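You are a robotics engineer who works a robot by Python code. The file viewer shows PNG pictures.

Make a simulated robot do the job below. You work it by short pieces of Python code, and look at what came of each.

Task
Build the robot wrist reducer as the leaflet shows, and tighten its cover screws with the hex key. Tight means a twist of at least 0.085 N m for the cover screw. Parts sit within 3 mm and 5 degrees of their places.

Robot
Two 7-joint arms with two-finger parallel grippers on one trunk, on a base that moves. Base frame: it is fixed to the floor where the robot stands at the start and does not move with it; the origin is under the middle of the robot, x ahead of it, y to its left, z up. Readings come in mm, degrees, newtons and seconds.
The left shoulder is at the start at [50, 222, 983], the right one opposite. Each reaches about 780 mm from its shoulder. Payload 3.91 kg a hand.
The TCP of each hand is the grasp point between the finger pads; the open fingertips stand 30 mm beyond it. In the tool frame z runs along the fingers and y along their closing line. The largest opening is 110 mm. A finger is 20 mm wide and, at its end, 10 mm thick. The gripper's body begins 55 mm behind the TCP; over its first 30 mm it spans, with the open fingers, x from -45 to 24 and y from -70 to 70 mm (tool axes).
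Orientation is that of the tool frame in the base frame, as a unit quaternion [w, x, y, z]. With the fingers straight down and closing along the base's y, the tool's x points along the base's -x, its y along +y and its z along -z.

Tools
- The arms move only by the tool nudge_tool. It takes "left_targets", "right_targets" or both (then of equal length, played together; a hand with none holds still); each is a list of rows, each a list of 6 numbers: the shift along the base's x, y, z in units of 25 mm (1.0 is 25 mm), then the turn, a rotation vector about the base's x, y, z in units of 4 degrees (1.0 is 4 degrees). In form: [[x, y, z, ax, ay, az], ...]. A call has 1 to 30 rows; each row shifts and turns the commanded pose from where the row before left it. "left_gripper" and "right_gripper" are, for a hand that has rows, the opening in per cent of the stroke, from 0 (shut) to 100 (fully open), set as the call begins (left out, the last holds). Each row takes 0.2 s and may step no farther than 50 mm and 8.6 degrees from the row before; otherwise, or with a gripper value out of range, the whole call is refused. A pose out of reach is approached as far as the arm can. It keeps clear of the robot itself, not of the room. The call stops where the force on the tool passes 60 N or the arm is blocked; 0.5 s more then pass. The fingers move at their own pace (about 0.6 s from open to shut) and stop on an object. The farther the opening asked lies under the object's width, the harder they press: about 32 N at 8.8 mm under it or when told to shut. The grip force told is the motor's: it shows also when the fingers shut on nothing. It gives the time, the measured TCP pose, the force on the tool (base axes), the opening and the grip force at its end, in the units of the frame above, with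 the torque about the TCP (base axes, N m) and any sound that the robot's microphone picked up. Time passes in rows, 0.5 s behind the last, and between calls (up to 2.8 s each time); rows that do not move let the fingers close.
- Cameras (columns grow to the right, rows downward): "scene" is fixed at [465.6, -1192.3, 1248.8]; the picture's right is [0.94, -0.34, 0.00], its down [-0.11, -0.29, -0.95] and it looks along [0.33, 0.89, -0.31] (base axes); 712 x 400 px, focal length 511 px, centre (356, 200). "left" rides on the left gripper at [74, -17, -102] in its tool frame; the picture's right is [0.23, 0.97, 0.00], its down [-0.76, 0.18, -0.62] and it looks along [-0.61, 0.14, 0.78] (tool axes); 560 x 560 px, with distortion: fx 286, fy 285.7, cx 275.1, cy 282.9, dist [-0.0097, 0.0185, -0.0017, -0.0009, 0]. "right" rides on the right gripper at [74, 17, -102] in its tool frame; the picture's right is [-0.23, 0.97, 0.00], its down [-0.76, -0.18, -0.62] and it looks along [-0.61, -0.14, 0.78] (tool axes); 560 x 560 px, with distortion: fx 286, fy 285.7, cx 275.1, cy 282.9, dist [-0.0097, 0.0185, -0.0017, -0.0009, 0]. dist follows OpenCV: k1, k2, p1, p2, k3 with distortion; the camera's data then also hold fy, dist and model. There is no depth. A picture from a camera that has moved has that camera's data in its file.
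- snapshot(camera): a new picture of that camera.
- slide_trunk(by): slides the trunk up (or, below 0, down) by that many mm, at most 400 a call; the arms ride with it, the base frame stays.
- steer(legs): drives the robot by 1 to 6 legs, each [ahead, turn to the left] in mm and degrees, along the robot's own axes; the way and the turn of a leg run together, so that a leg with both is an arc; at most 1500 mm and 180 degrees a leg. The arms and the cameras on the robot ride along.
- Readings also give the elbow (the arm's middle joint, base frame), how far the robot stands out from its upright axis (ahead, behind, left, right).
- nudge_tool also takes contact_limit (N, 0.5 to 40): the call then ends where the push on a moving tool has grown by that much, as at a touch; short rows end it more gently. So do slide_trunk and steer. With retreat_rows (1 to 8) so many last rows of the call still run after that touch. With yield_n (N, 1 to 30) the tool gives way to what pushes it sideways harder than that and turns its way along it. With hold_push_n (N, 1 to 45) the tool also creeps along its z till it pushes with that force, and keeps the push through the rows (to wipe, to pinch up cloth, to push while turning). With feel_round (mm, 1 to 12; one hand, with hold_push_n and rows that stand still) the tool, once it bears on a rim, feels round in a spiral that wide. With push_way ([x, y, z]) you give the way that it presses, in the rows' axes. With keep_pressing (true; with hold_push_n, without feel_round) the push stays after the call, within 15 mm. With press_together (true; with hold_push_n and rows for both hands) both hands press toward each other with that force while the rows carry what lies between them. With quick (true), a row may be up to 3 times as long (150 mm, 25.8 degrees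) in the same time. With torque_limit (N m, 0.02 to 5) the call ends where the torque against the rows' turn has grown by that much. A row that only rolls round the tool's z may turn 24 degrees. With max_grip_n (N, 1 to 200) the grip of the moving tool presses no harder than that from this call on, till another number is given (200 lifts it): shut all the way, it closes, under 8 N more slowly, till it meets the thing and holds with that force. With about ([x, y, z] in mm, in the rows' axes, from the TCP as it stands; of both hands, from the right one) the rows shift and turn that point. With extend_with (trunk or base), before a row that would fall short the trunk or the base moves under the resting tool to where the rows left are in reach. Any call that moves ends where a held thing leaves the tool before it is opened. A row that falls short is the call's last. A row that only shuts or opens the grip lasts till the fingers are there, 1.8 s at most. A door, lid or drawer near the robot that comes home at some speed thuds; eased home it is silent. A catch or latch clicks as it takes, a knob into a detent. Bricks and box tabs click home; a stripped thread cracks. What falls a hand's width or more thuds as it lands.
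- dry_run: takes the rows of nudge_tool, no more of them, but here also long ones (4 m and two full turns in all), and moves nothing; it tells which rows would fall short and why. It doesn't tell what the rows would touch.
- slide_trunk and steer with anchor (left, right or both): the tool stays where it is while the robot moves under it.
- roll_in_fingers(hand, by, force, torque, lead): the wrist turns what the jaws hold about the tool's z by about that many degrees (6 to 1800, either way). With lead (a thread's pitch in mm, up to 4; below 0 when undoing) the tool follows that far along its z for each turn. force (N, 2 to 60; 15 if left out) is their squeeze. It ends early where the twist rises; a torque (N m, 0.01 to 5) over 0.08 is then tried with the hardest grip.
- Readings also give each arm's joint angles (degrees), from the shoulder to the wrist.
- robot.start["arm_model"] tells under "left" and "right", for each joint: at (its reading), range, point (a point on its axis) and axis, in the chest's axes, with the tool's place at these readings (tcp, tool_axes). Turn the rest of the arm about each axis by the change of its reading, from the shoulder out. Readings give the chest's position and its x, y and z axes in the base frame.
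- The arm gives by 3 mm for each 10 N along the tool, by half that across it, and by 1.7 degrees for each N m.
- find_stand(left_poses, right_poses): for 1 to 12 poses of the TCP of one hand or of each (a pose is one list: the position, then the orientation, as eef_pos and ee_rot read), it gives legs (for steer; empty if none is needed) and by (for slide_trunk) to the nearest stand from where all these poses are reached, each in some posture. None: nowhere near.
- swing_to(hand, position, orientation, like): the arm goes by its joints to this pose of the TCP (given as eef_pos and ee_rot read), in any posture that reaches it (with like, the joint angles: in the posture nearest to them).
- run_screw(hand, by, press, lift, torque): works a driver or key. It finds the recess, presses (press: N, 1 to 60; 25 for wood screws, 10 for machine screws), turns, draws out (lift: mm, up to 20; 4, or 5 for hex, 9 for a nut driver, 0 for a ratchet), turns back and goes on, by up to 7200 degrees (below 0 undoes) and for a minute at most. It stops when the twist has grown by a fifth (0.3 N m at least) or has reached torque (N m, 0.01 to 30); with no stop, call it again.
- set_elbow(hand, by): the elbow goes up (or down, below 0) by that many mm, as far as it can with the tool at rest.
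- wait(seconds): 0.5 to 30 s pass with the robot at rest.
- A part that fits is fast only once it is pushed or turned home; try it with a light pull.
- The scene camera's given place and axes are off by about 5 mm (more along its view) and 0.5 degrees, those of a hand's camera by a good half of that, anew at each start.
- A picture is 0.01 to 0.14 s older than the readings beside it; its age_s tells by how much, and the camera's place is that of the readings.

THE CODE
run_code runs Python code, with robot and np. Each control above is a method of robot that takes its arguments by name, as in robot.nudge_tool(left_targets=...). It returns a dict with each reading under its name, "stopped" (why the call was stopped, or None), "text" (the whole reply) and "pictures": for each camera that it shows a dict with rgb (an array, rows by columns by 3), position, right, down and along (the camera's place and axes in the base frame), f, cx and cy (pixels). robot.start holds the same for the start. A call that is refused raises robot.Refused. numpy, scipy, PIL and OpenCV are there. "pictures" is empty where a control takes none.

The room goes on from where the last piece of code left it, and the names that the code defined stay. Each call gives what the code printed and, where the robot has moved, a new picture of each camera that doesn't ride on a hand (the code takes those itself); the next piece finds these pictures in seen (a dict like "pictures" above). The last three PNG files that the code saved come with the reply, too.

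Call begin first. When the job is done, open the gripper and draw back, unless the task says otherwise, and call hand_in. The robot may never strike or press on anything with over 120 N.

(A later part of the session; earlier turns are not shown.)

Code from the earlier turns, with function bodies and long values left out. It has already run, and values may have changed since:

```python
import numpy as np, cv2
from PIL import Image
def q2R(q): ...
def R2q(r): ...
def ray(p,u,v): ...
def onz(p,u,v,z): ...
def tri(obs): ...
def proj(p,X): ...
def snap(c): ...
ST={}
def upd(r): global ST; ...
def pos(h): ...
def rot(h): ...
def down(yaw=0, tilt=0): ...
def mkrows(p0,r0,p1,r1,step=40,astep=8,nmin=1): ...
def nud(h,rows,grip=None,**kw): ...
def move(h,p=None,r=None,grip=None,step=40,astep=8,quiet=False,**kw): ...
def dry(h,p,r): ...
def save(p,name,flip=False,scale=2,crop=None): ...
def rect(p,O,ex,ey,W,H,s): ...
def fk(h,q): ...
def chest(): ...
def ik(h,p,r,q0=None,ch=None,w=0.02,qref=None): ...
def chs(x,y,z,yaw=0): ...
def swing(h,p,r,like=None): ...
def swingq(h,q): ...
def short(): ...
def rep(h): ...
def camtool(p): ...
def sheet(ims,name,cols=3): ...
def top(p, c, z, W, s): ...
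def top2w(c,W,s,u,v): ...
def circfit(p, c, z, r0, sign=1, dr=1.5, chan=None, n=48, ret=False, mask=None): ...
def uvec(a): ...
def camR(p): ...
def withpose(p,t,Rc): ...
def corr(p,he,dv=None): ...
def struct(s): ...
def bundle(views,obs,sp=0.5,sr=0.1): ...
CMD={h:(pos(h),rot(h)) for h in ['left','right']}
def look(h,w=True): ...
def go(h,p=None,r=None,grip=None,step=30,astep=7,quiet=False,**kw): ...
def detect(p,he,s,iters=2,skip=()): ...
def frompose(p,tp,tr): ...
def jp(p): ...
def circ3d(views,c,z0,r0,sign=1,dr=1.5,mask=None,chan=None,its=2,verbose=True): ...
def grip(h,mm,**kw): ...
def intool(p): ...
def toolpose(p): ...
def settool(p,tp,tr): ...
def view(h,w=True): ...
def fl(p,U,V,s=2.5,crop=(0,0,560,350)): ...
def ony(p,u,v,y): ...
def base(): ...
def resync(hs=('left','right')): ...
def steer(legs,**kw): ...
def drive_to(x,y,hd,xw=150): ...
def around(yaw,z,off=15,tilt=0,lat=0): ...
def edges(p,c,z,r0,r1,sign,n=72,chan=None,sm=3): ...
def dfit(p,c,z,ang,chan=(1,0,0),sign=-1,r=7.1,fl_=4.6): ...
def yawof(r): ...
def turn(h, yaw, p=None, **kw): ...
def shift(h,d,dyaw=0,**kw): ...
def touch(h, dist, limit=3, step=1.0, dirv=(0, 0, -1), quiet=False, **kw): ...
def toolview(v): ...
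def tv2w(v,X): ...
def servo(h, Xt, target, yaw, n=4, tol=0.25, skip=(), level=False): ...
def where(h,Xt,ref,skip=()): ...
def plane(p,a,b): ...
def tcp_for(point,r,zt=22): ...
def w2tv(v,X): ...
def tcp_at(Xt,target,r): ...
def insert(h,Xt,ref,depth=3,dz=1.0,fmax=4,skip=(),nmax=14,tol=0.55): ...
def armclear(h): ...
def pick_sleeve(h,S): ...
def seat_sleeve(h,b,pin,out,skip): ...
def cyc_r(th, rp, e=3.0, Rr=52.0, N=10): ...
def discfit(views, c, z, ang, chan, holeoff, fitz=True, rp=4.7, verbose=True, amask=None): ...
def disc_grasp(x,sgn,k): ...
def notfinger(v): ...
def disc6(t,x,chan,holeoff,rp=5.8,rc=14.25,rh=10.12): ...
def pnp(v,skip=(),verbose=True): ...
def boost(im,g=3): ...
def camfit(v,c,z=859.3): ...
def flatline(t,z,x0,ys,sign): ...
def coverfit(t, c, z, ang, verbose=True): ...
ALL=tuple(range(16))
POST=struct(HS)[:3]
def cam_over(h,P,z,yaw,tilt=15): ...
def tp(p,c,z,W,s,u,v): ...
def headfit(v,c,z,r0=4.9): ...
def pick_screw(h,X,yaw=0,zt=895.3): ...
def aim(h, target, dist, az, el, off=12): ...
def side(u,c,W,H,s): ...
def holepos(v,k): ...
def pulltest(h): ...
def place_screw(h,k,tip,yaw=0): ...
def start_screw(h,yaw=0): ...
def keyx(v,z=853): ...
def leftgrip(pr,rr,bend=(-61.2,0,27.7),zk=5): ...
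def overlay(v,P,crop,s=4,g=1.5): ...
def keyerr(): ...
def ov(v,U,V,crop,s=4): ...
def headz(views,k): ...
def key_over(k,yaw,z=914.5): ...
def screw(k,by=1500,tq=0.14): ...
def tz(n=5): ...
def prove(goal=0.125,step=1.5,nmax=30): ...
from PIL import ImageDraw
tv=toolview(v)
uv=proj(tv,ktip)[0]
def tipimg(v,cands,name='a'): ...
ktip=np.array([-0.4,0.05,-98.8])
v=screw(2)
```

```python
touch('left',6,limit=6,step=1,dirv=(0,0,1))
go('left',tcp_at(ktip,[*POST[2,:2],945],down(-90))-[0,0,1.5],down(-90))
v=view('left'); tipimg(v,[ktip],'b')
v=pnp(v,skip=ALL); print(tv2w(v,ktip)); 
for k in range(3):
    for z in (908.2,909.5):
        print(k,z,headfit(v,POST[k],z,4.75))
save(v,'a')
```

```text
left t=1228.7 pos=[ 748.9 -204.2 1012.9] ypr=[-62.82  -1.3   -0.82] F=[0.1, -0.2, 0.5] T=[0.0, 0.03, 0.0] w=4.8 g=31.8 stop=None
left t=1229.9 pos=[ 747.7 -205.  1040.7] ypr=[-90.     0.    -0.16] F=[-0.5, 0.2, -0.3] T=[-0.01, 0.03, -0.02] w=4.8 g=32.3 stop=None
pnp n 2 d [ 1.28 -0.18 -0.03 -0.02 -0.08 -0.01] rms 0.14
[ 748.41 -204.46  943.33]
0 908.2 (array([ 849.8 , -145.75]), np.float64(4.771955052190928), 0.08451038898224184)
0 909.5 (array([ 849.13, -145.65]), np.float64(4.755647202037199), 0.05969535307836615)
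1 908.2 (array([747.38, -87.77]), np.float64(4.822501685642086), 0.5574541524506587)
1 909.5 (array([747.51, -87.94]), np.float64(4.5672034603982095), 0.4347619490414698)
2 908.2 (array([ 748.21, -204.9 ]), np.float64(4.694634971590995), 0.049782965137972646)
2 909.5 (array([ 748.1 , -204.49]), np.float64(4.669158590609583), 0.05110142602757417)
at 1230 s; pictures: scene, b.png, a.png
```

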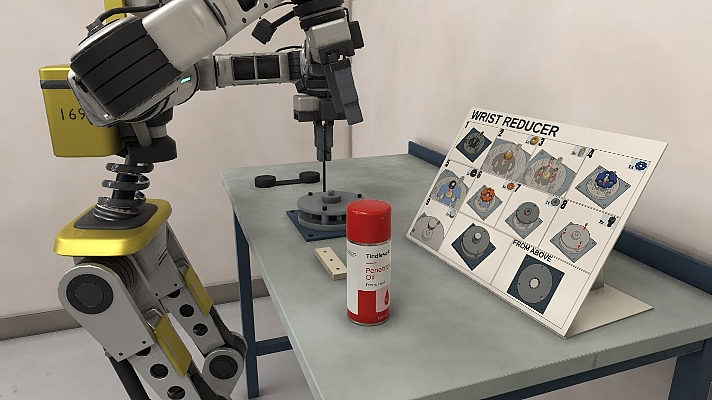

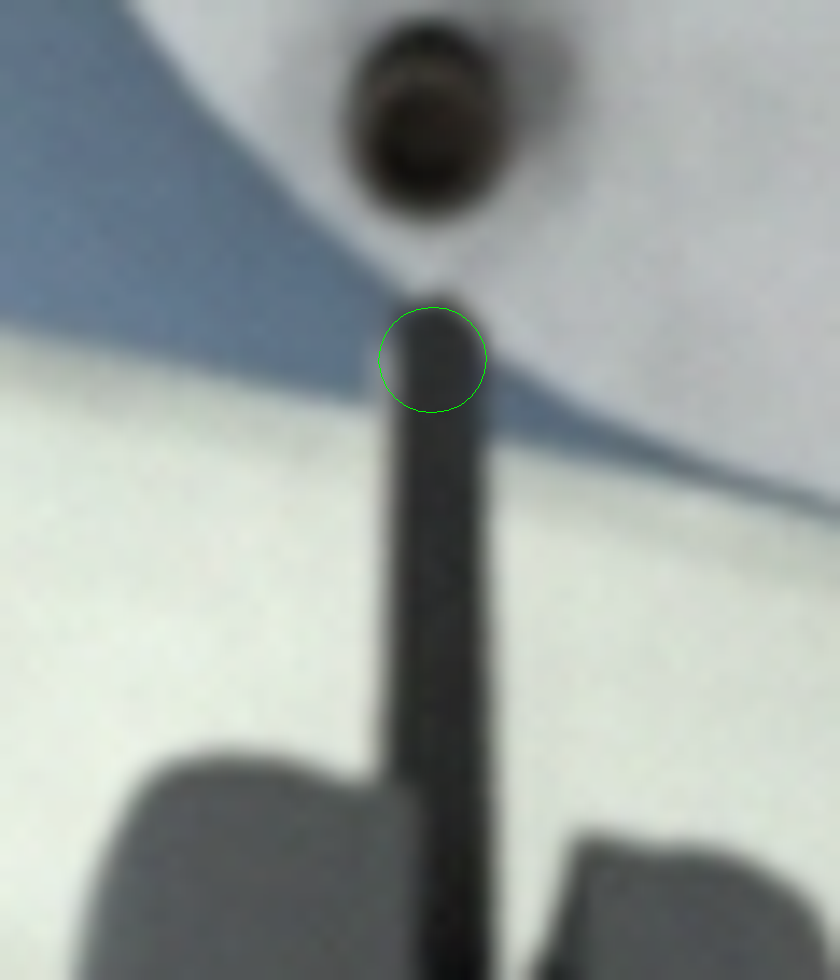

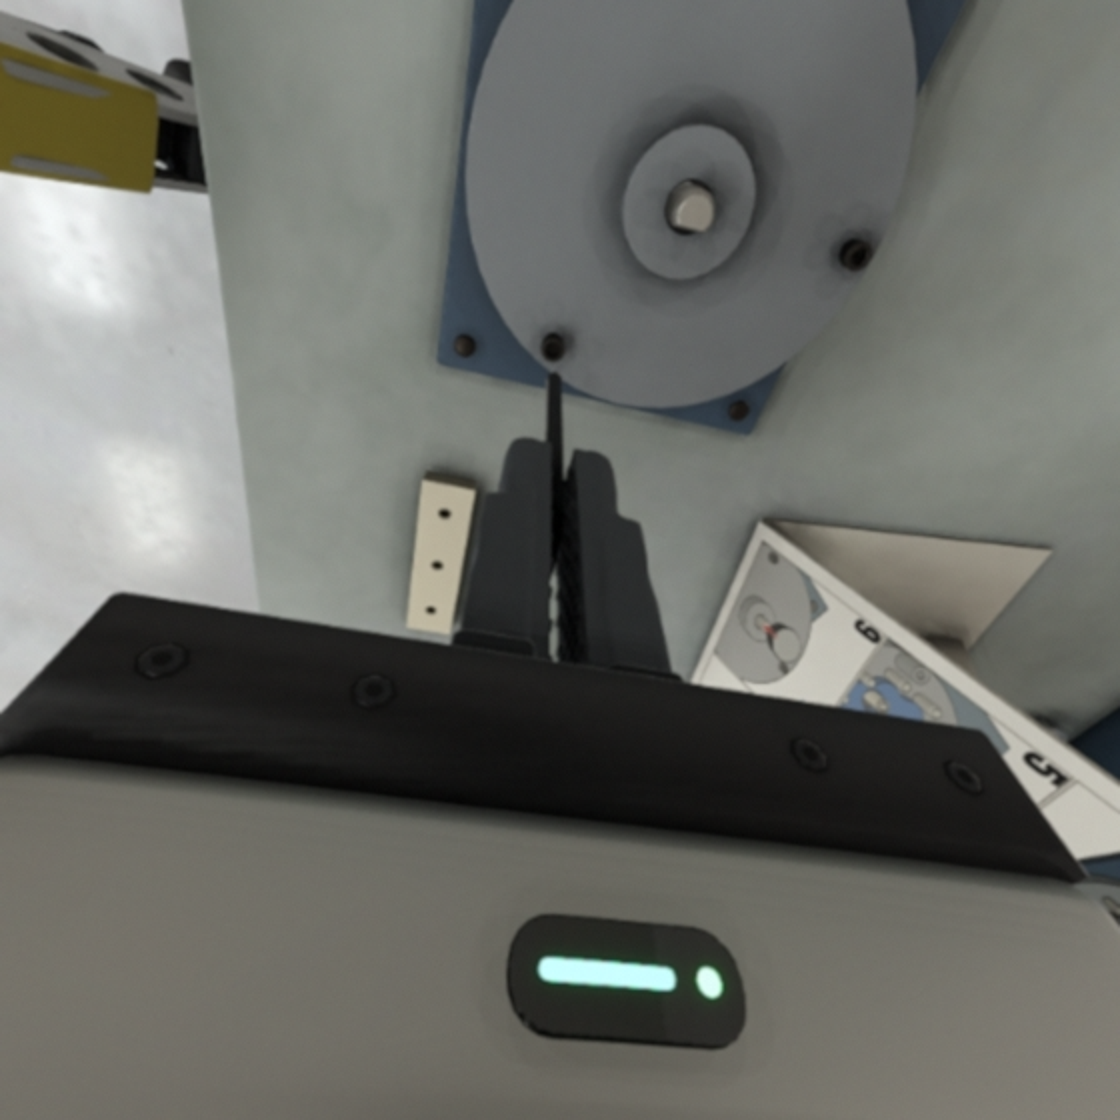

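```python
ktip=np.array([-0.8,0.25,-98.8])
go('left',CMD['left'][0]-[0,0,26],quiet=True,step=8)
v=servo('left',ktip,[*POST[2,:2],914.5],-90,n=4,tol=0.4,skip=ALL); print(ST['left_joint angles'],ST['left_elbow'])
v=screw(2); save(v,'a')
```

```text
err [-0.43  0.6  -3.01] -0.16 tilt [-0.17 -0.12]
  err [-0.4   0.88  0.72] -0.16 tilt [-0.11 -0.08]
  err [-1.3  -1.17 -0.6 ] -0.14 tilt [-0.15 -0.1 ]
pnp: too few 1
  err [1.6  0.05 0.86] -0.18 tilt [-0.15 -0.04]
  err [-0.76  1.05 -0.85] -0.13 tilt [-0.12 -0.13]
[88.5, 12.1, -82.8, 99.0, 89.8, -97.0, 12.1] [788.0, 77.2, 1166.2]
dt 35 the bit has found no recess | turned: 0.0
stopped: the bit has found no recess | F [-1.0, 0.3, 4.6] T [0.01, 0.02, -0.03] w 4.8 q [83.2, 12.8, -78.1, 100.5, 85.3, -99.7, 39.3] [787.4, 80.7, 1138.8]
[ 0.51 -1.4   1.65] -62.4 [-0.25 -1.76]
at 1271 s; pictures: scene, a.png
```

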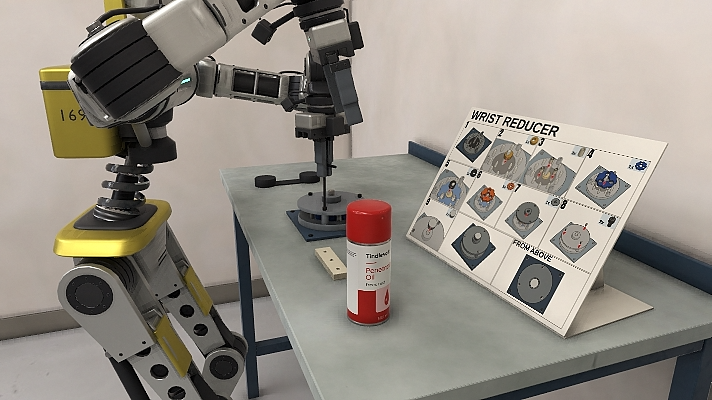

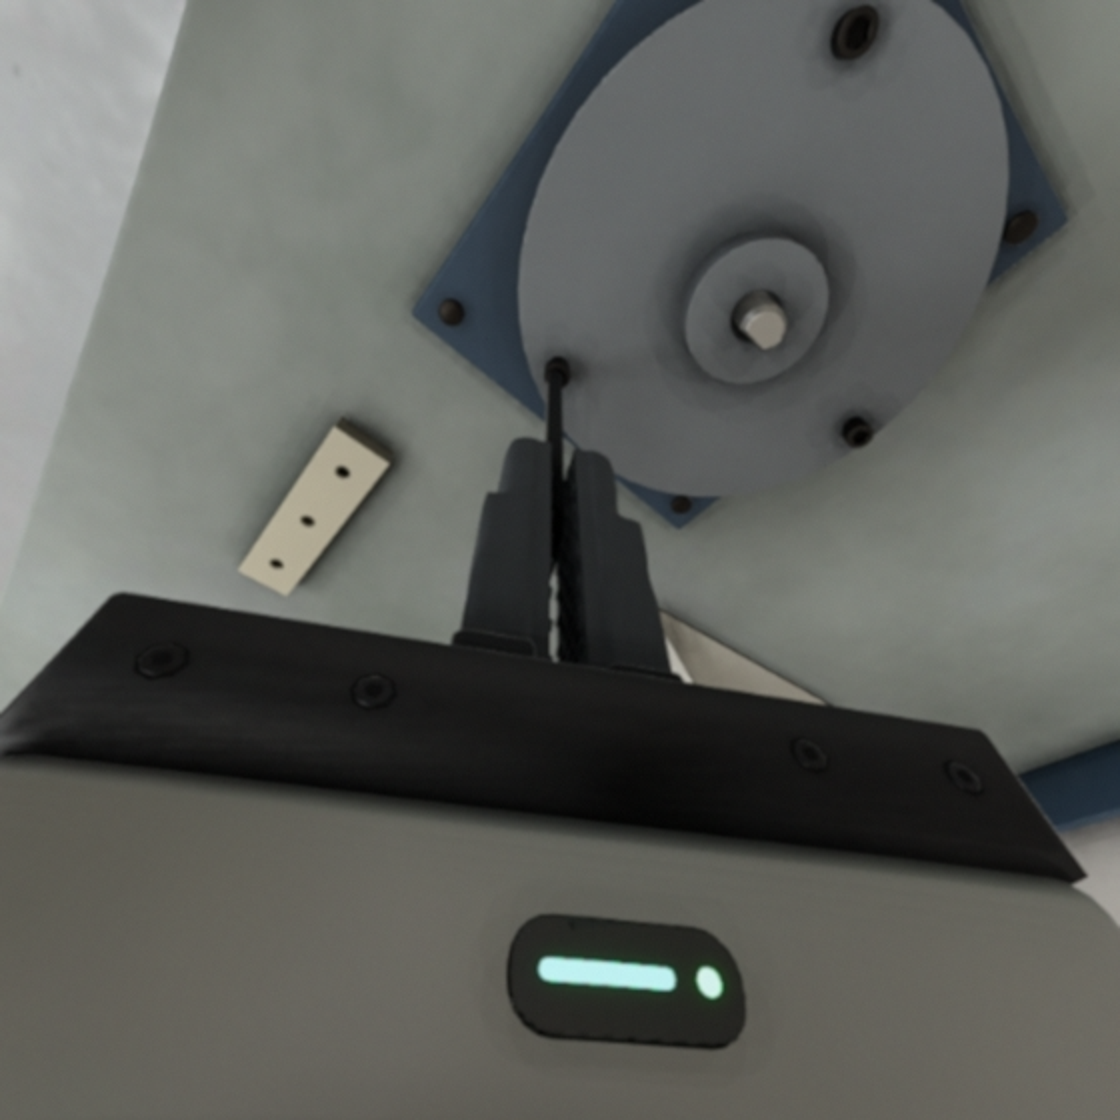

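```python
touch('left',6,limit=6,step=1,dirv=(0,0,1),quiet=True)
def headnear(v,k,zt):
    c=POST[k]; az=np.degrees(np.arctan2(c[1]-v['position'][1],c[0]-v['position'][0]))
    f=None
    for dr in (2.5,1.2):
        f=circfit(v,c if f is None else np.r_[f[0],0],zt-6,4.75,-1,dr=dr,mask=lambda a:np.abs((a-az+180)%360-180)>75)
        if f is None: return None
    return f
go('left',tcp_at(ktip,[*POST[2,:2],925],down(-25)),down(-25),quiet=True)
upd(robot.set_elbow(hand='left',by=40)); 
go('left',tcp_at(ktip,[*POST[2,:2],935],down(10)),down(10))
v=view('left'); print(headfit(v,POST[2],909.8,4.75),headnear(v,2,909.8),tv2w(v,ktip),ST['left_joint angles'],ST['left_elbow']); save(v,'a'); tipimg(v,[ktip],'b')
```

```text
left t=1276.7 pos=[ 746.8 -206.1 1030.6] ypr=[10.21  0.09  0.24] F=[-0.2, 0.1, -0.2] T=[0.03, -0.02, 0.02] w=4.8 g=32.3 stop=None
(array([ 747.4 , -205.32]), np.float64(4.778098310592768), 0.09473475472084836) (array([ 747.86, -205.03]), np.float64(4.682491395473478), 0.09265030748531533) [ 746.09 -205.54  932.96] [98.4, 12.3, -89.6, 98.6, 98.6, -91.1, 111.6] [785.3, 79.1, 1215.0]
at 1277 s; pictures: scene, a.png, b.png
```

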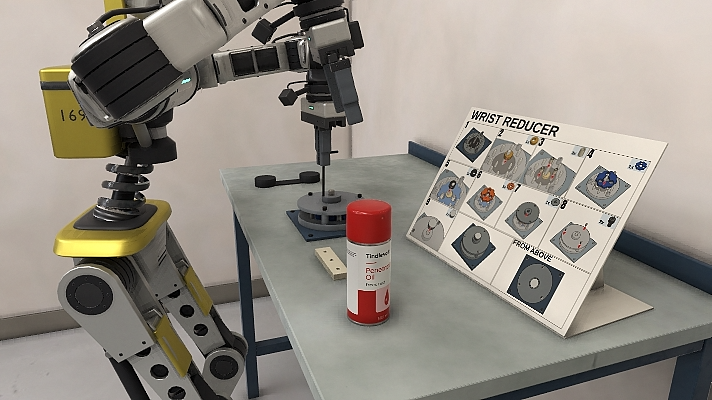

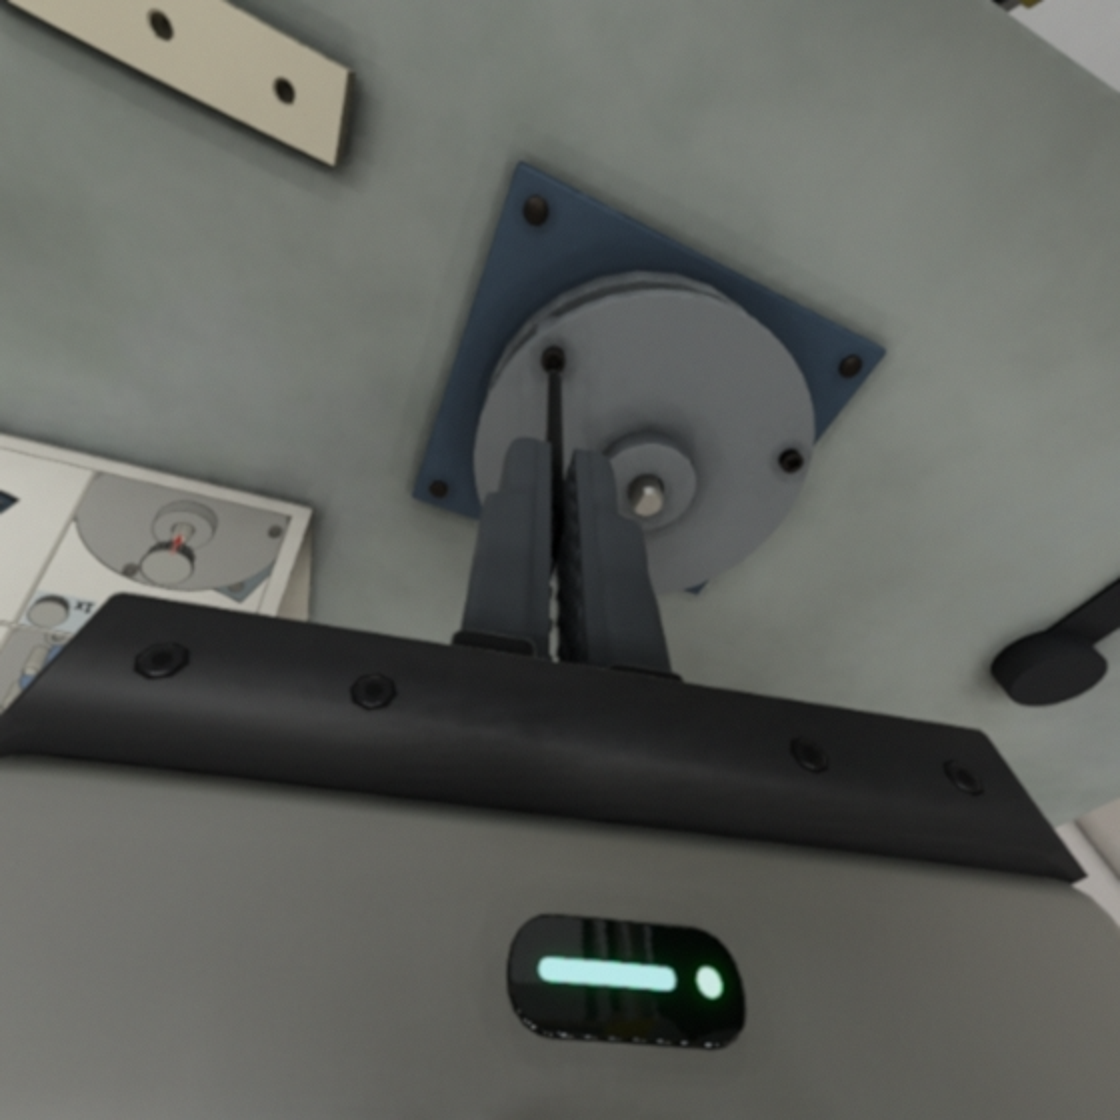

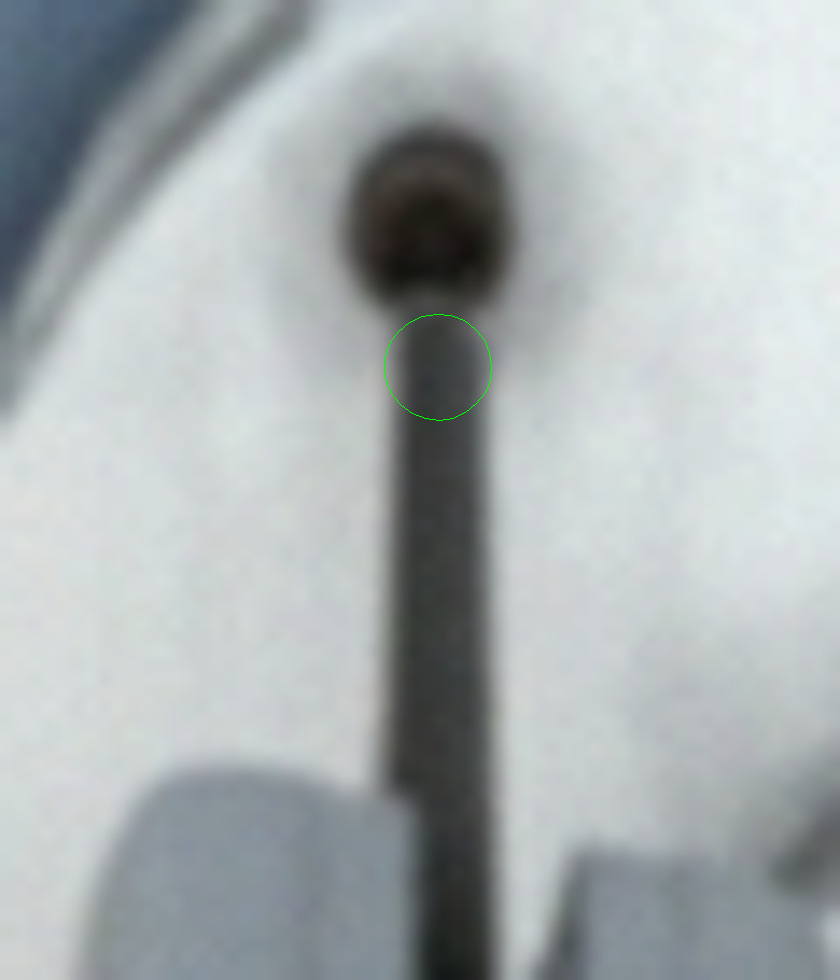

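```python
def kerr(k,zt):
    v=view('left'); f=headnear(v,k,zt)
    if f is None: return v,None
    t=tv2w(v,ktip); return v,np.r_[f[0]-t[:2],zt-t[2]]
def kservo(k,zt,dz=5,n=6,tol=0.45,gain=0.7):
    for i in range(n+1):
        v,e=kerr(k,zt); print('  e',e)
        if e is None: return v
        e=e+[0,0,dz]
        if (np.linalg.norm(e[:2])<tol and abs(e[2])<1.5) or i==n: break
        shift('left',e*(gain if np.linalg.norm(e)<3 else 1),quiet=True,step=6)
    return v
v=kservo(2,909.8,dz=5,n=8)
print(ST['left_joint angles'],v['TR'].apply([0,0,57.3])[:2])
v=screw(2); save(v,'a')
```

```text
e [  1.91   0.57 -23.11]
  e [-0.94  0.01 -7.  ]
  e [-0.88  1.12 -5.35]
  e [-0.43 -0.35 -4.8 ]
  e [-0.17  0.67 -4.12]
  e [ 0.71  0.5  -5.77]
  e [ 0.33 -0.5  -5.97]
  e [ 0.21 -0.59 -3.87]
  e [ 0.17 -0.57 -3.92]
[96.4, 12.6, -91.1, 99.1, 96.4, -89.5, 111.5] [-0.09  0.25]
dt 49 the twist has grown | turned: 484.0
stopped: the twist has grown | F [-0.1, -0.2, 0.9] T [0.02, -0.03, -0.01] w 4.9 q [85.8, 12.1, -81.0, 99.3, 87.8, -98.8, -114.9] [788.4, 77.9, 1147.6]
[-0.58  0.74 -3.87] 143.1 [-0.47  0.26]
at 1336 s; pictures: scene, a.png
```

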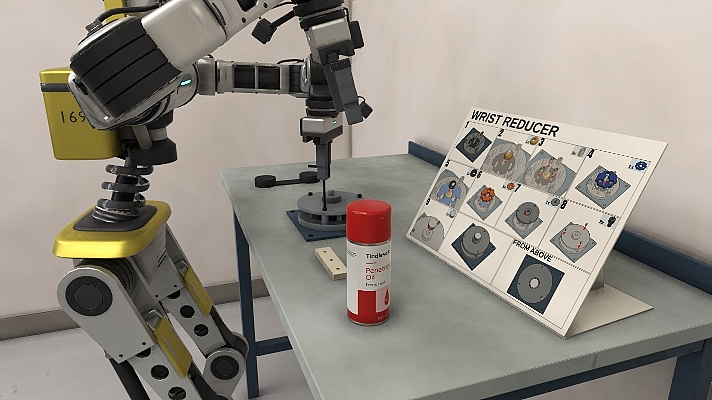

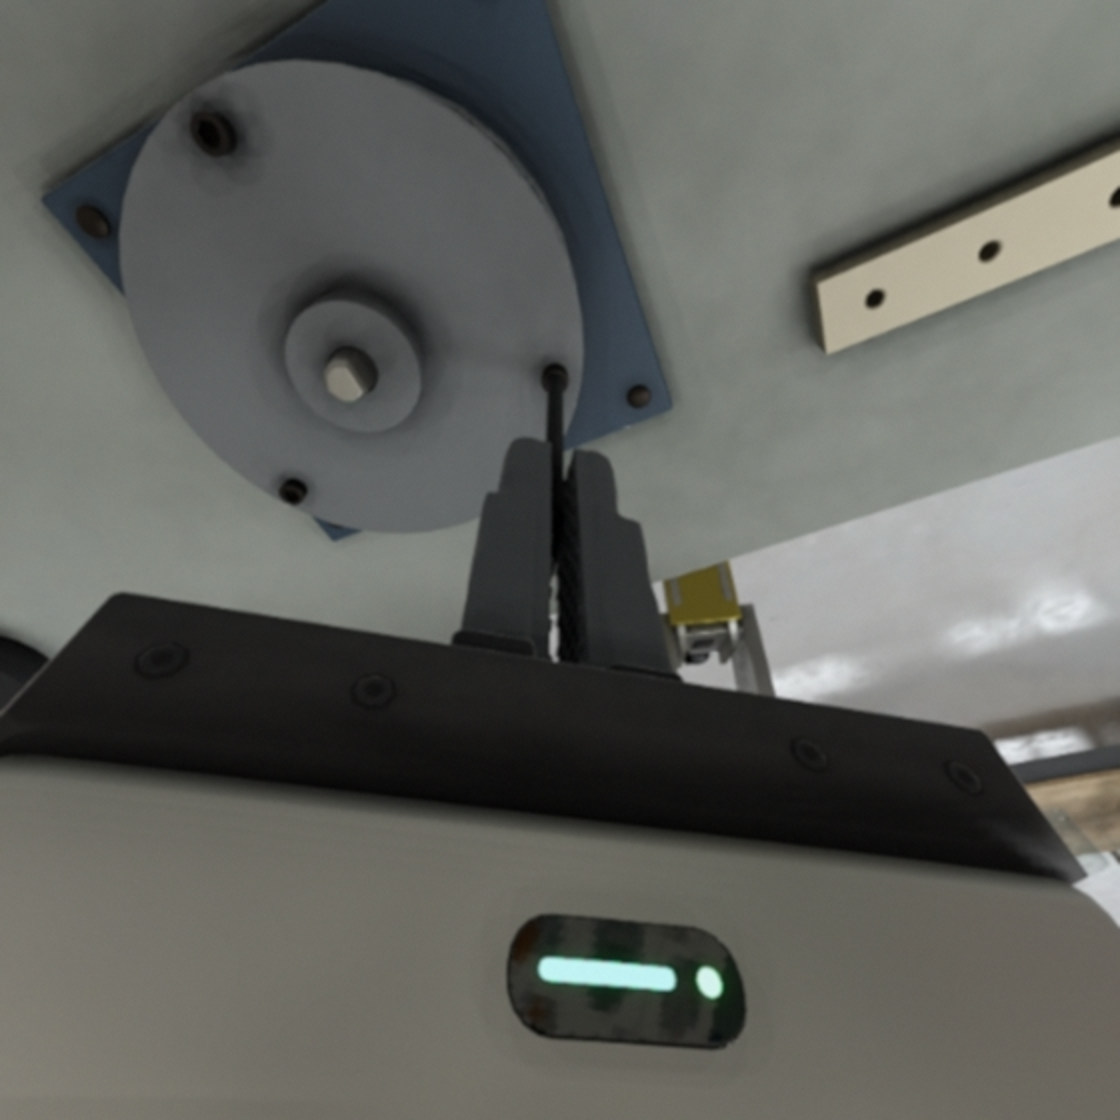

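```python
print(prove()); print(ST['left_joint angles'])
```

```text
start [-0.002, 0.004, -0.004] [-0.06  0.12  0.12]
1.5 0.033 [ 0.17  0.27 -0.13] 141.7 4.8
3.0 -0.007 [-0.17  0.    0.37] 140.1 4.8
4.5 0.017 [ 0.63 -0.1  -0.1 ] 138.8 4.8
6.0 0.027 [ 0.17 -1.87 -1.23] 137.2 4.8
7.5 0.027 [ 0.03 -0.93  0.03] 135.7 4.8
9.0 0.04 [-0.6  -1.87  0.03] 134.2 4.8
10.5 0.023 [0.   0.37 0.03] 132.8 4.8
12.0 0.05 [-0.07 -0.43  0.1 ] 131.2 4.8
13.5 0.05 [ 0.17 -0.63  0.1 ] 129.8 4.8
15.0 0.057 [ 0.27 -0.73  0.4 ] 128.2 4.8
16.5 0.053 [ 0.37  0.03 -0.17] 126.8 4.8
18.0 0.073 [ 0.07 -0.17 -0.23] 125.1 4.8
19.5 0.06 [0.13 0.03 0.4 ] 123.6 4.8
21.0 0.043 [-0.2  0.  -0.4] 122.2 4.8
22.5 0.04 [0.23 0.1  0.03] 120.8 4.8
24.0 0.07 [0.27 0.03 0.57] 119.3 4.8
25.5 0.05 [-0.23 -0.13  0.03] 117.5 4.8
27.0 0.037 [-0.23 -0.    0.07] 116.0 4.8
28.5 0.037 [-0.13 -1.2   0.03] 114.7 4.8
30.0 0.053 [-0.07 -0.17  0.  ] 113.3 4.8
31.5 0.067 [-0.3  -0.37  0.37] 111.6 4.8
33.0 0.04 [ 0.53 -0.6   2.63] 110.1 4.8
34.5 0.073 [-0.2   0.13  2.57] 108.6 4.8
36.0 0.047 [ 0.   -0.07  0.4 ] 107.2 4.8
37.5 0.097 [-0.47 -0.7   0.3 ] 105.9 4.8
39.0 0.08 [ 1.27 -0.03 -0.27] 104.2 4.9
40.5 0.067 [ 0.47 -1.27 -0.17] 102.7 4.9
42.0 0.113 [ 0.5  -2.23  0.  ] 101.4 4.9
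43.5 0.063 [ 1.4  -1.07  0.37] 99.7 4.9
45.0 0.067 [0.2  0.07 2.27] 98.0 4.9
(45.0, np.float64(0.06666666666666667))
[86.2, 12.1, -81.8, 99.0, 88.0, -98.3, -160.2]
at 1398 s; pictures: scene
```

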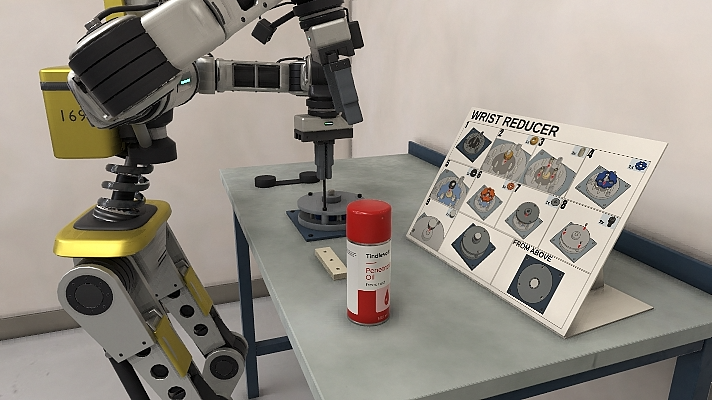

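```python
def keyout(back=5.0):
    for i in range(4):
        shift('left',[0,0,0],back/4,quiet=True); T,F=tz(2); print('  back',round(T[2],3),F)
        if T[2]<-0.04: break
    r=touch('left',8,limit=5,step=0.5,dirv=(0,0,1),quiet=True); rep('left'); return not r
ok=keyout()
y0=yawof(CMD['left'][1]); print(ok,y0)
if ok:
    for d in (60,120,180): go('left',tcp_at(ktip,[*POST[2,:2],915],down(y0+d))-[0,0,1.5],down(y0+d),quiet=True)
    upd(robot.set_elbow(hand='left',by=40))
    v=kservo(2,908.2,dz=3,n=8,tol=0.35); rep('left'); print(ST['left_joint angles'])
```

```text
back 0.02 [ 0.35 -0.5   0.15]
  back 0.035 [ 0.35  0.05 -0.4 ]
  back 0.01 [ 0.35  0.25 -0.15]
  back 0.0 [-0.15 -0.45  0.7 ]
left t=1407.4 pos=[ 749.9 -204.6 1008.7] ypr=[103.23  -0.34   0.12] F=[-0.7, -0.4, -0.2] T=[0.01, 0.02, -0.02] w=4.8 g=32.0 stop=None
True 103.38331646371557
  e [-1.14  1.06 -4.56]
  e [-0.56 -0.33 -3.74]
  e [ 0.35 -0.29 -1.64]
  e [ 0.42 -0.65 -3.7 ]
  e [-0.56 -0.31 -3.23]
  e [-0.12  0.7  -3.18]
  e [-0.27  0.69 -3.18]
  e [-0.22  0.65 -3.18]
  e [-0.61 -0.49 -3.62]
left t=1422.6 pos=[ 748.2 -205.5 1011. ] ypr=[-76.67   0.14   0.18] F=[0.3, -0.6, 0.6] T=[0.02, 0.04, 0.03] w=4.8 g=31.8 stop=None
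[92.8, 12.6, -87.8, 99.5, 93.0, -92.4, 25.5]
at 1423 s; pictures: scene
```

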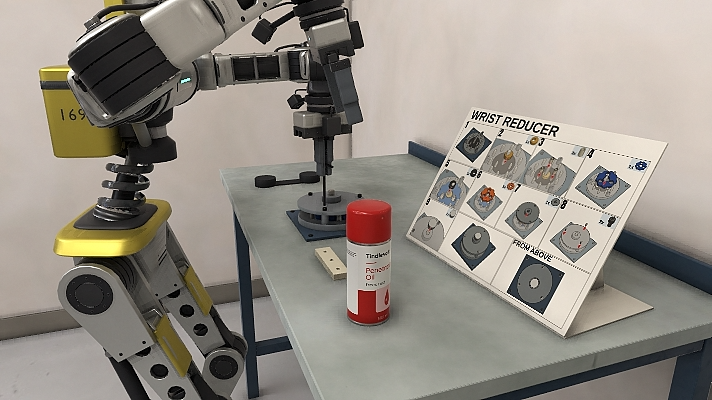

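```python
def keyin(k,zt=908.2,n=6):
    for i in range(n):
        v,e=kerr(k,zt); d=e[2]   # depth under head top
        t=touch('left',max(3.6-d+0.5,1),limit=2,step=0.5,quiet=True)
        v,e=kerr(k,zt); print(' touch',t,'e',e,'F',ST['left_force'])
        if e[2]>2.2: return True
        shift('left',[e[0]*0.8,e[1]*0.8,1.5],quiet=True)
    return False
print(keyin(2)); rep('left')
```

```text
touch True e [-0.23 -0.15  1.63] F [0.4, -1.6, 0.5]
 touch True e [-0.2  -0.65  1.92] F [0.5, -0.1, 0.4]
 touch False e [-0.19  0.78  1.98] F [0.2, -0.3, -0.1]
 touch True e [ 0.49 -0.79  0.63] F [0.1, -0.4, 0.8]
 touch True e [ 0.69 -0.9   1.31] F [-0.3, 0.6, 0.5]
 touch True e [-0.6   0.95  5.64] F [-0.3, 0.8, 0.5]
True
left t=1443.8 pos=[ 748.4 -205.7 1000.3] ypr=[-76.6    0.05   0.25] F=[-0.3, 0.8, 0.5] T=[-0.01, 0.0, -0.01] w=4.8 g=32.1 stop=None
at 1444 s; pictures: scene
```

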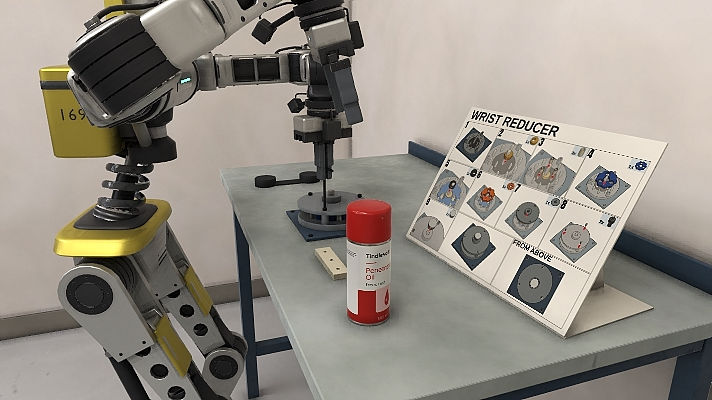

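```python
def prove2(goal=0.13,step=3,nmax=30):
    a=0
    for i in range(nmax):
        if ST['left_joint angles'][6]<-163: print('wrist limit'); return a,None
        shift('left',[0,0,0],-step,quiet=True); a+=step; T,F=tz(3)
        print(a,round(T[2],3),F,end=' | ')
        if 'crack' in ST['text']: print('CRACK'); return a,None
        if T[2]>goal-0.005:
            T,F=tz(8); print('held',round(T[2],3))
            if T[2]>goal-0.005: return a,T[2]
    return a,None
print(prove2()); print(ST['left_joint angles'])
```

```text
3 0.073 [0.33 1.6  0.6 ] | 6 0.07 [-0.37  0.17  0.07] | 9 0.087 [-0.5  -0.67  0.13] | 12 0.107 [-2.03  1.43 -0.23] | 15 0.11 [-0.23 -0.03 -0.7 ] | 18 0.123 [-1.97  0.6   0.1 ] | 21 0.11 [-0.73  0.77  0.1 ] | 24 0.15 [-1.8   2.2  -3.43] | held 0.111
27 0.12 [-0.57  0.67 -3.27] | 30 0.143 [-2.57  0.97 -0.4 ] | held 0.122
33 0.153 [-1.5   1.   -0.47] | held 0.121
36 0.197 [-2.27  1.97  2.3 ] | held 0.153
(36, np.float64(0.15250000000000002))
[90.8, 12.3, -87.1, 99.3, 91.2, -93.1, -10.6]
at 1485 s; pictures: scene
```

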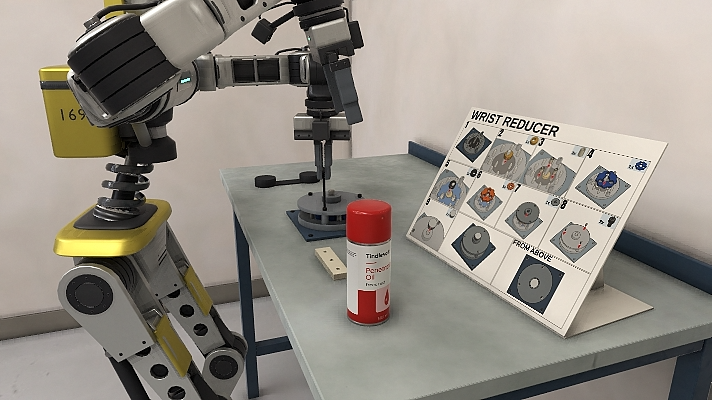

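```python
ok=keyout(6); print(ok)
if ok:
    go('left',CMD['left'][0]*[1,1,0]+[0,0,1050],quiet=True)
    v=view('left'); tipimg(v,[ktip],'b')
    r=down(5); p=tcp_at(ktip,[*POST[0,:2],951],r)
    print(dry('left',p,r))
    q=ik('left',p-[0,0,45],r,np.array(ST['left_joint angles'])) ; print(q)
```

```text
back 0.145 [-0.8  2.9  2.2]
  back 0.01 [-1.8   0.35  0.1 ]
  back 0.04 [-0.7   0.65  0.2 ]
  back 0.005 [ 0.4   0.3  -0.05]
left t=1494.8 pos=[ 748.4 -207.  1009.4] ypr=[-106.99   -0.02   -0.16] F=[-0.4, -0.4, -0.6] T=[0.0, -0.03, 0.01] w=4.8 g=31.8 stop=None
True
every row is in reach
(array([ 96.99,  23.2 , -95.84,  90.47,  96.41, -86.89,  86.9 ]), 0.003016938016802452, array([ 788.95,  135.79, 1208.22]), 28.106457682273287)
at 1496 s; pictures: scene, b.png
```

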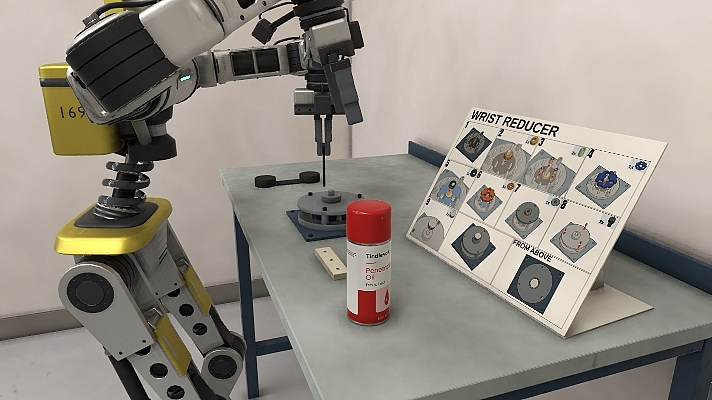

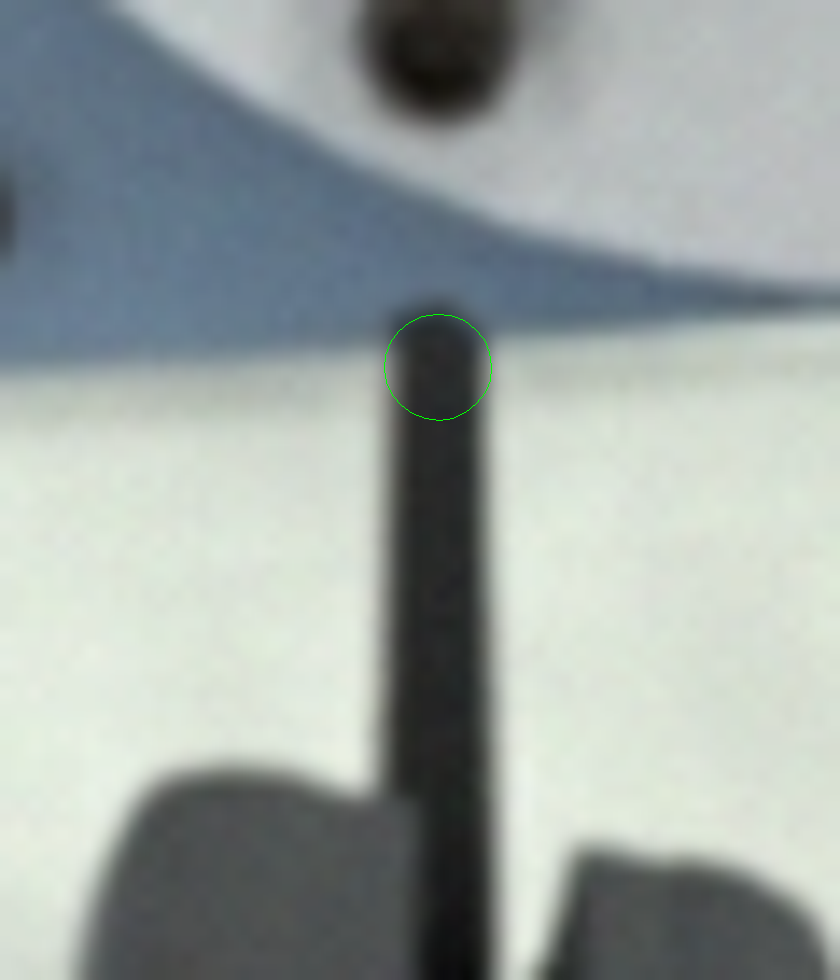

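```python
ktip=np.array([-1.4,0.2,-98.8])
p0=CMD['left'][0]; y0=yawof(CMD['left'][1]); p1=tcp_at(ktip,[*POST[0,:2],951],down(30)); p1[2]=1050
for s in (1/3,2/3,1): go('left',p0+(p1-p0)*s,down(y0+(30-y0)*s),quiet=True)
upd(robot.set_elbow(hand='left',by=1210-ST['left_elbow'][2]))
go('left',p1-[0,0,20],step=8)
v=kservo(0,909.8,dz=5,n=8)
print(ST['left_joint angles'],ST['left_elbow'],v['TR'].apply([0,0,57.3])[:2]); save(v,'a')
```

```text
left t=1502.8 pos=[ 853.6 -148.3 1029.9] ypr=[30.02 -0.06  0.22] F=[0.3, -0.2, -0.2] T=[0.03, 0.02, 0.01] w=4.8 g=32.4 stop=None
  e [ -2.22   0.62 -22.69]
  e [-0.81 -1.12 -5.6 ]
  e [-0.34  0.01 -4.77]
[94.5, 23.1, -90.0, 89.7, 94.2, -92.0, 111.7] [787.6, 138.4, 1192.2] [-0.05  0.11]
at 1506 s; pictures: scene, a.png
```

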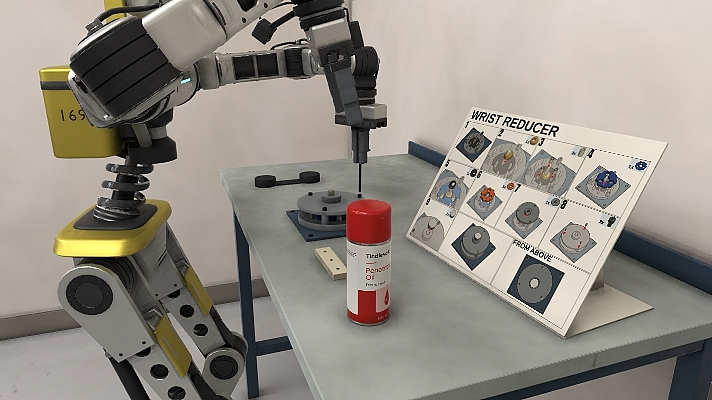

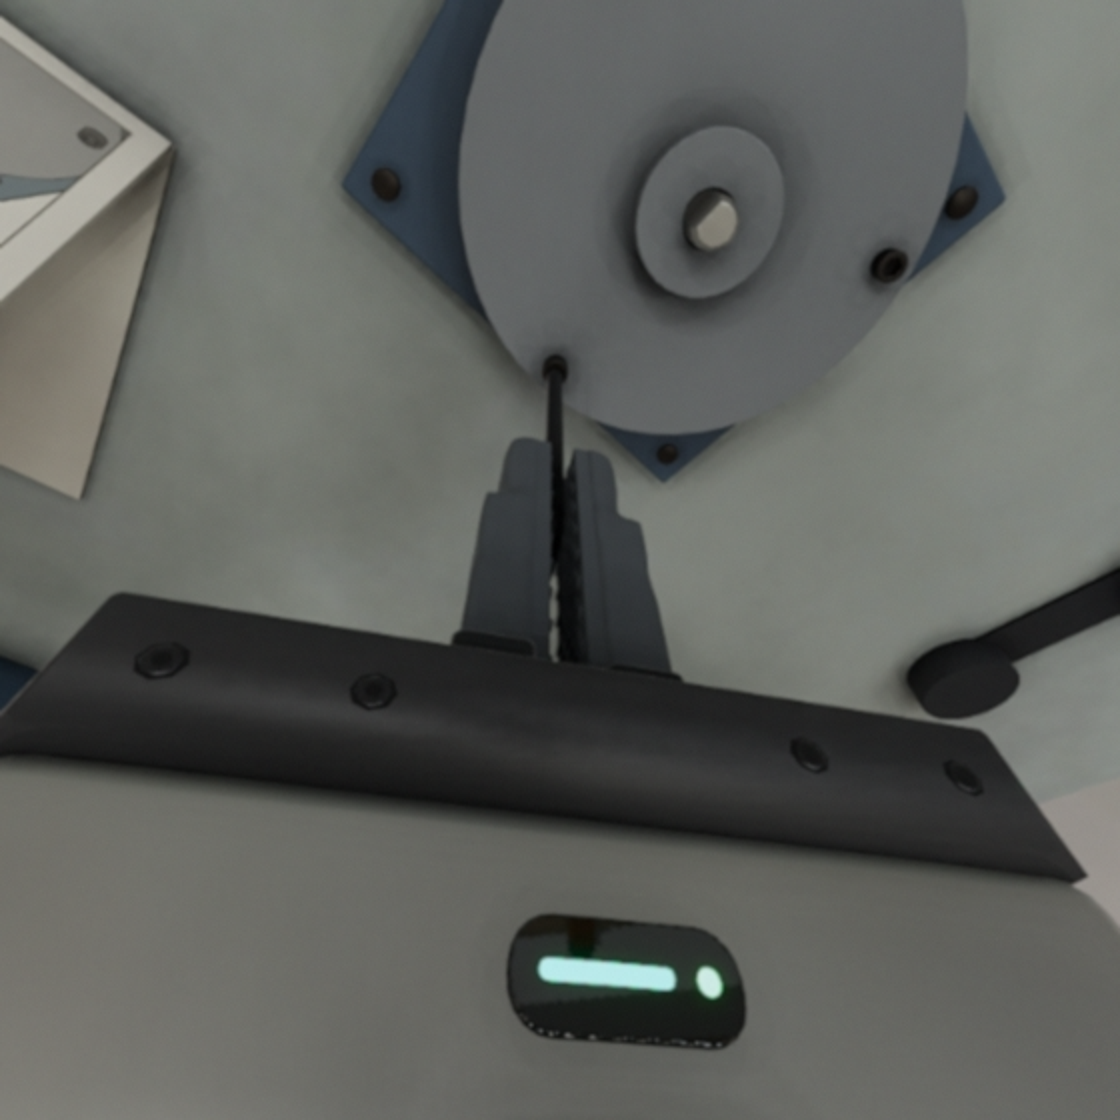

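```python
v=screw(0); save(v,'a')
```

```text
dt 64 None | turned: 141.0 | F [-0.4, 0.7, 0.4] T [0.03, 0.0, -0.01] w 4.8 q [85.3, 22.4, -79.5, 90.4, 85.7, -99.4, -134.1] [789.4, 133.1, 1156.6]
[-1.1   1.38  3.73] 143.4 [-0.01  0.56]
at 1570 s; pictures: scene, a.png
```

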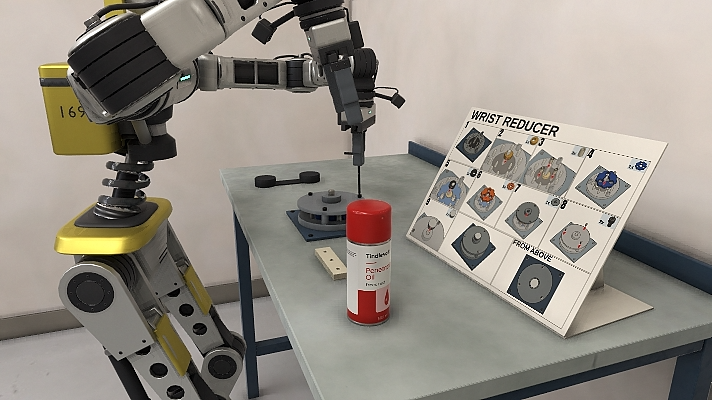

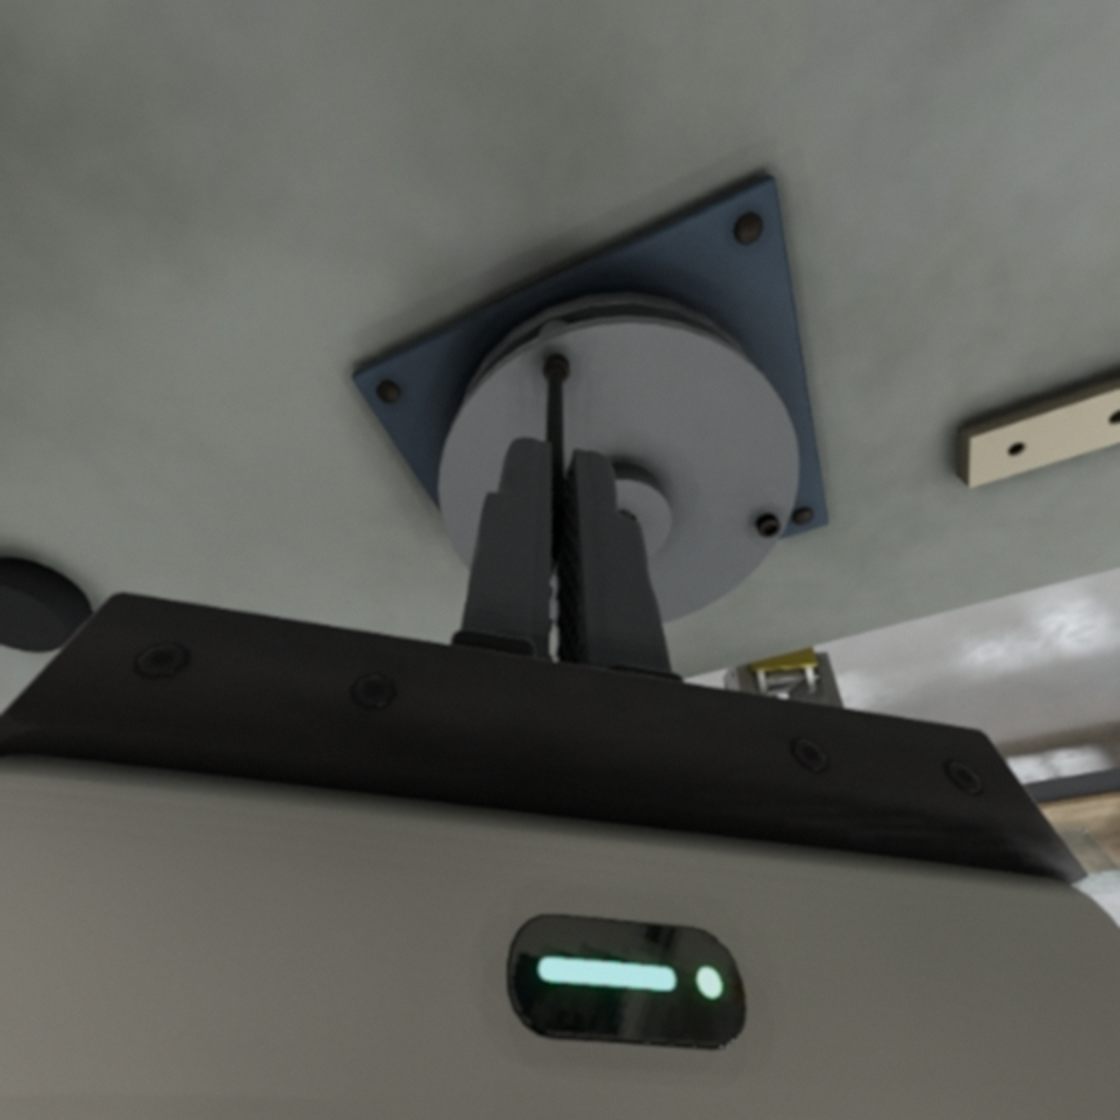

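```python
def windback(k,yaw0,by,z=916):
    for d in np.linspace(0,by,5)[1:]: go('left',tcp_at(ktip,[*POST[k,:2],z],down(yaw0+d))+[1.5,0,-1.5],down(yaw0+d),quiet=True)
    upd(robot.set_elbow(hand='left',by=max(1210-ST['left_elbow'][2],1)))
shift('left',[0,0,3],quiet=True)
windback(0,145,240)
v=kservo(0,909.4,dz=5,n=8); print(ST['left_joint angles'])
v=screw(0); save(v,'a')
```

```text
e [-1.62  2.28 -4.58]
  e [-0.42  0.41 -4.69]
  e [ 0.34 -0.79 -4.96]
  e [ 0.45 -0.72 -4.91]
  e [-0.46 -0.34 -4.73]
  e [-0.13  0.71 -6.21]
  e [ 0.39 -0.82 -5.63]
  e [-0.49 -0.29 -5.38]
  e [-0.3   0.59 -5.12]
[97.0, 22.8, -94.5, 89.7, 96.4, -88.5, 106.8]
dt 49 the twist has grown | turned: 485.0
stopped: the twist has grown | F [0.5, 0.8, 0.2] T [0.06, 0.02, 0.0] w 4.9 q [83.3, 23.2, -78.7, 90.6, 85.0, -97.6, -56.5] [790.6, 138.1, 1148.4]
[-1.15 -1.8  -4.45] -138.2 [-0.95 -1.27]
at 1638 s; pictures: scene, a.png
```

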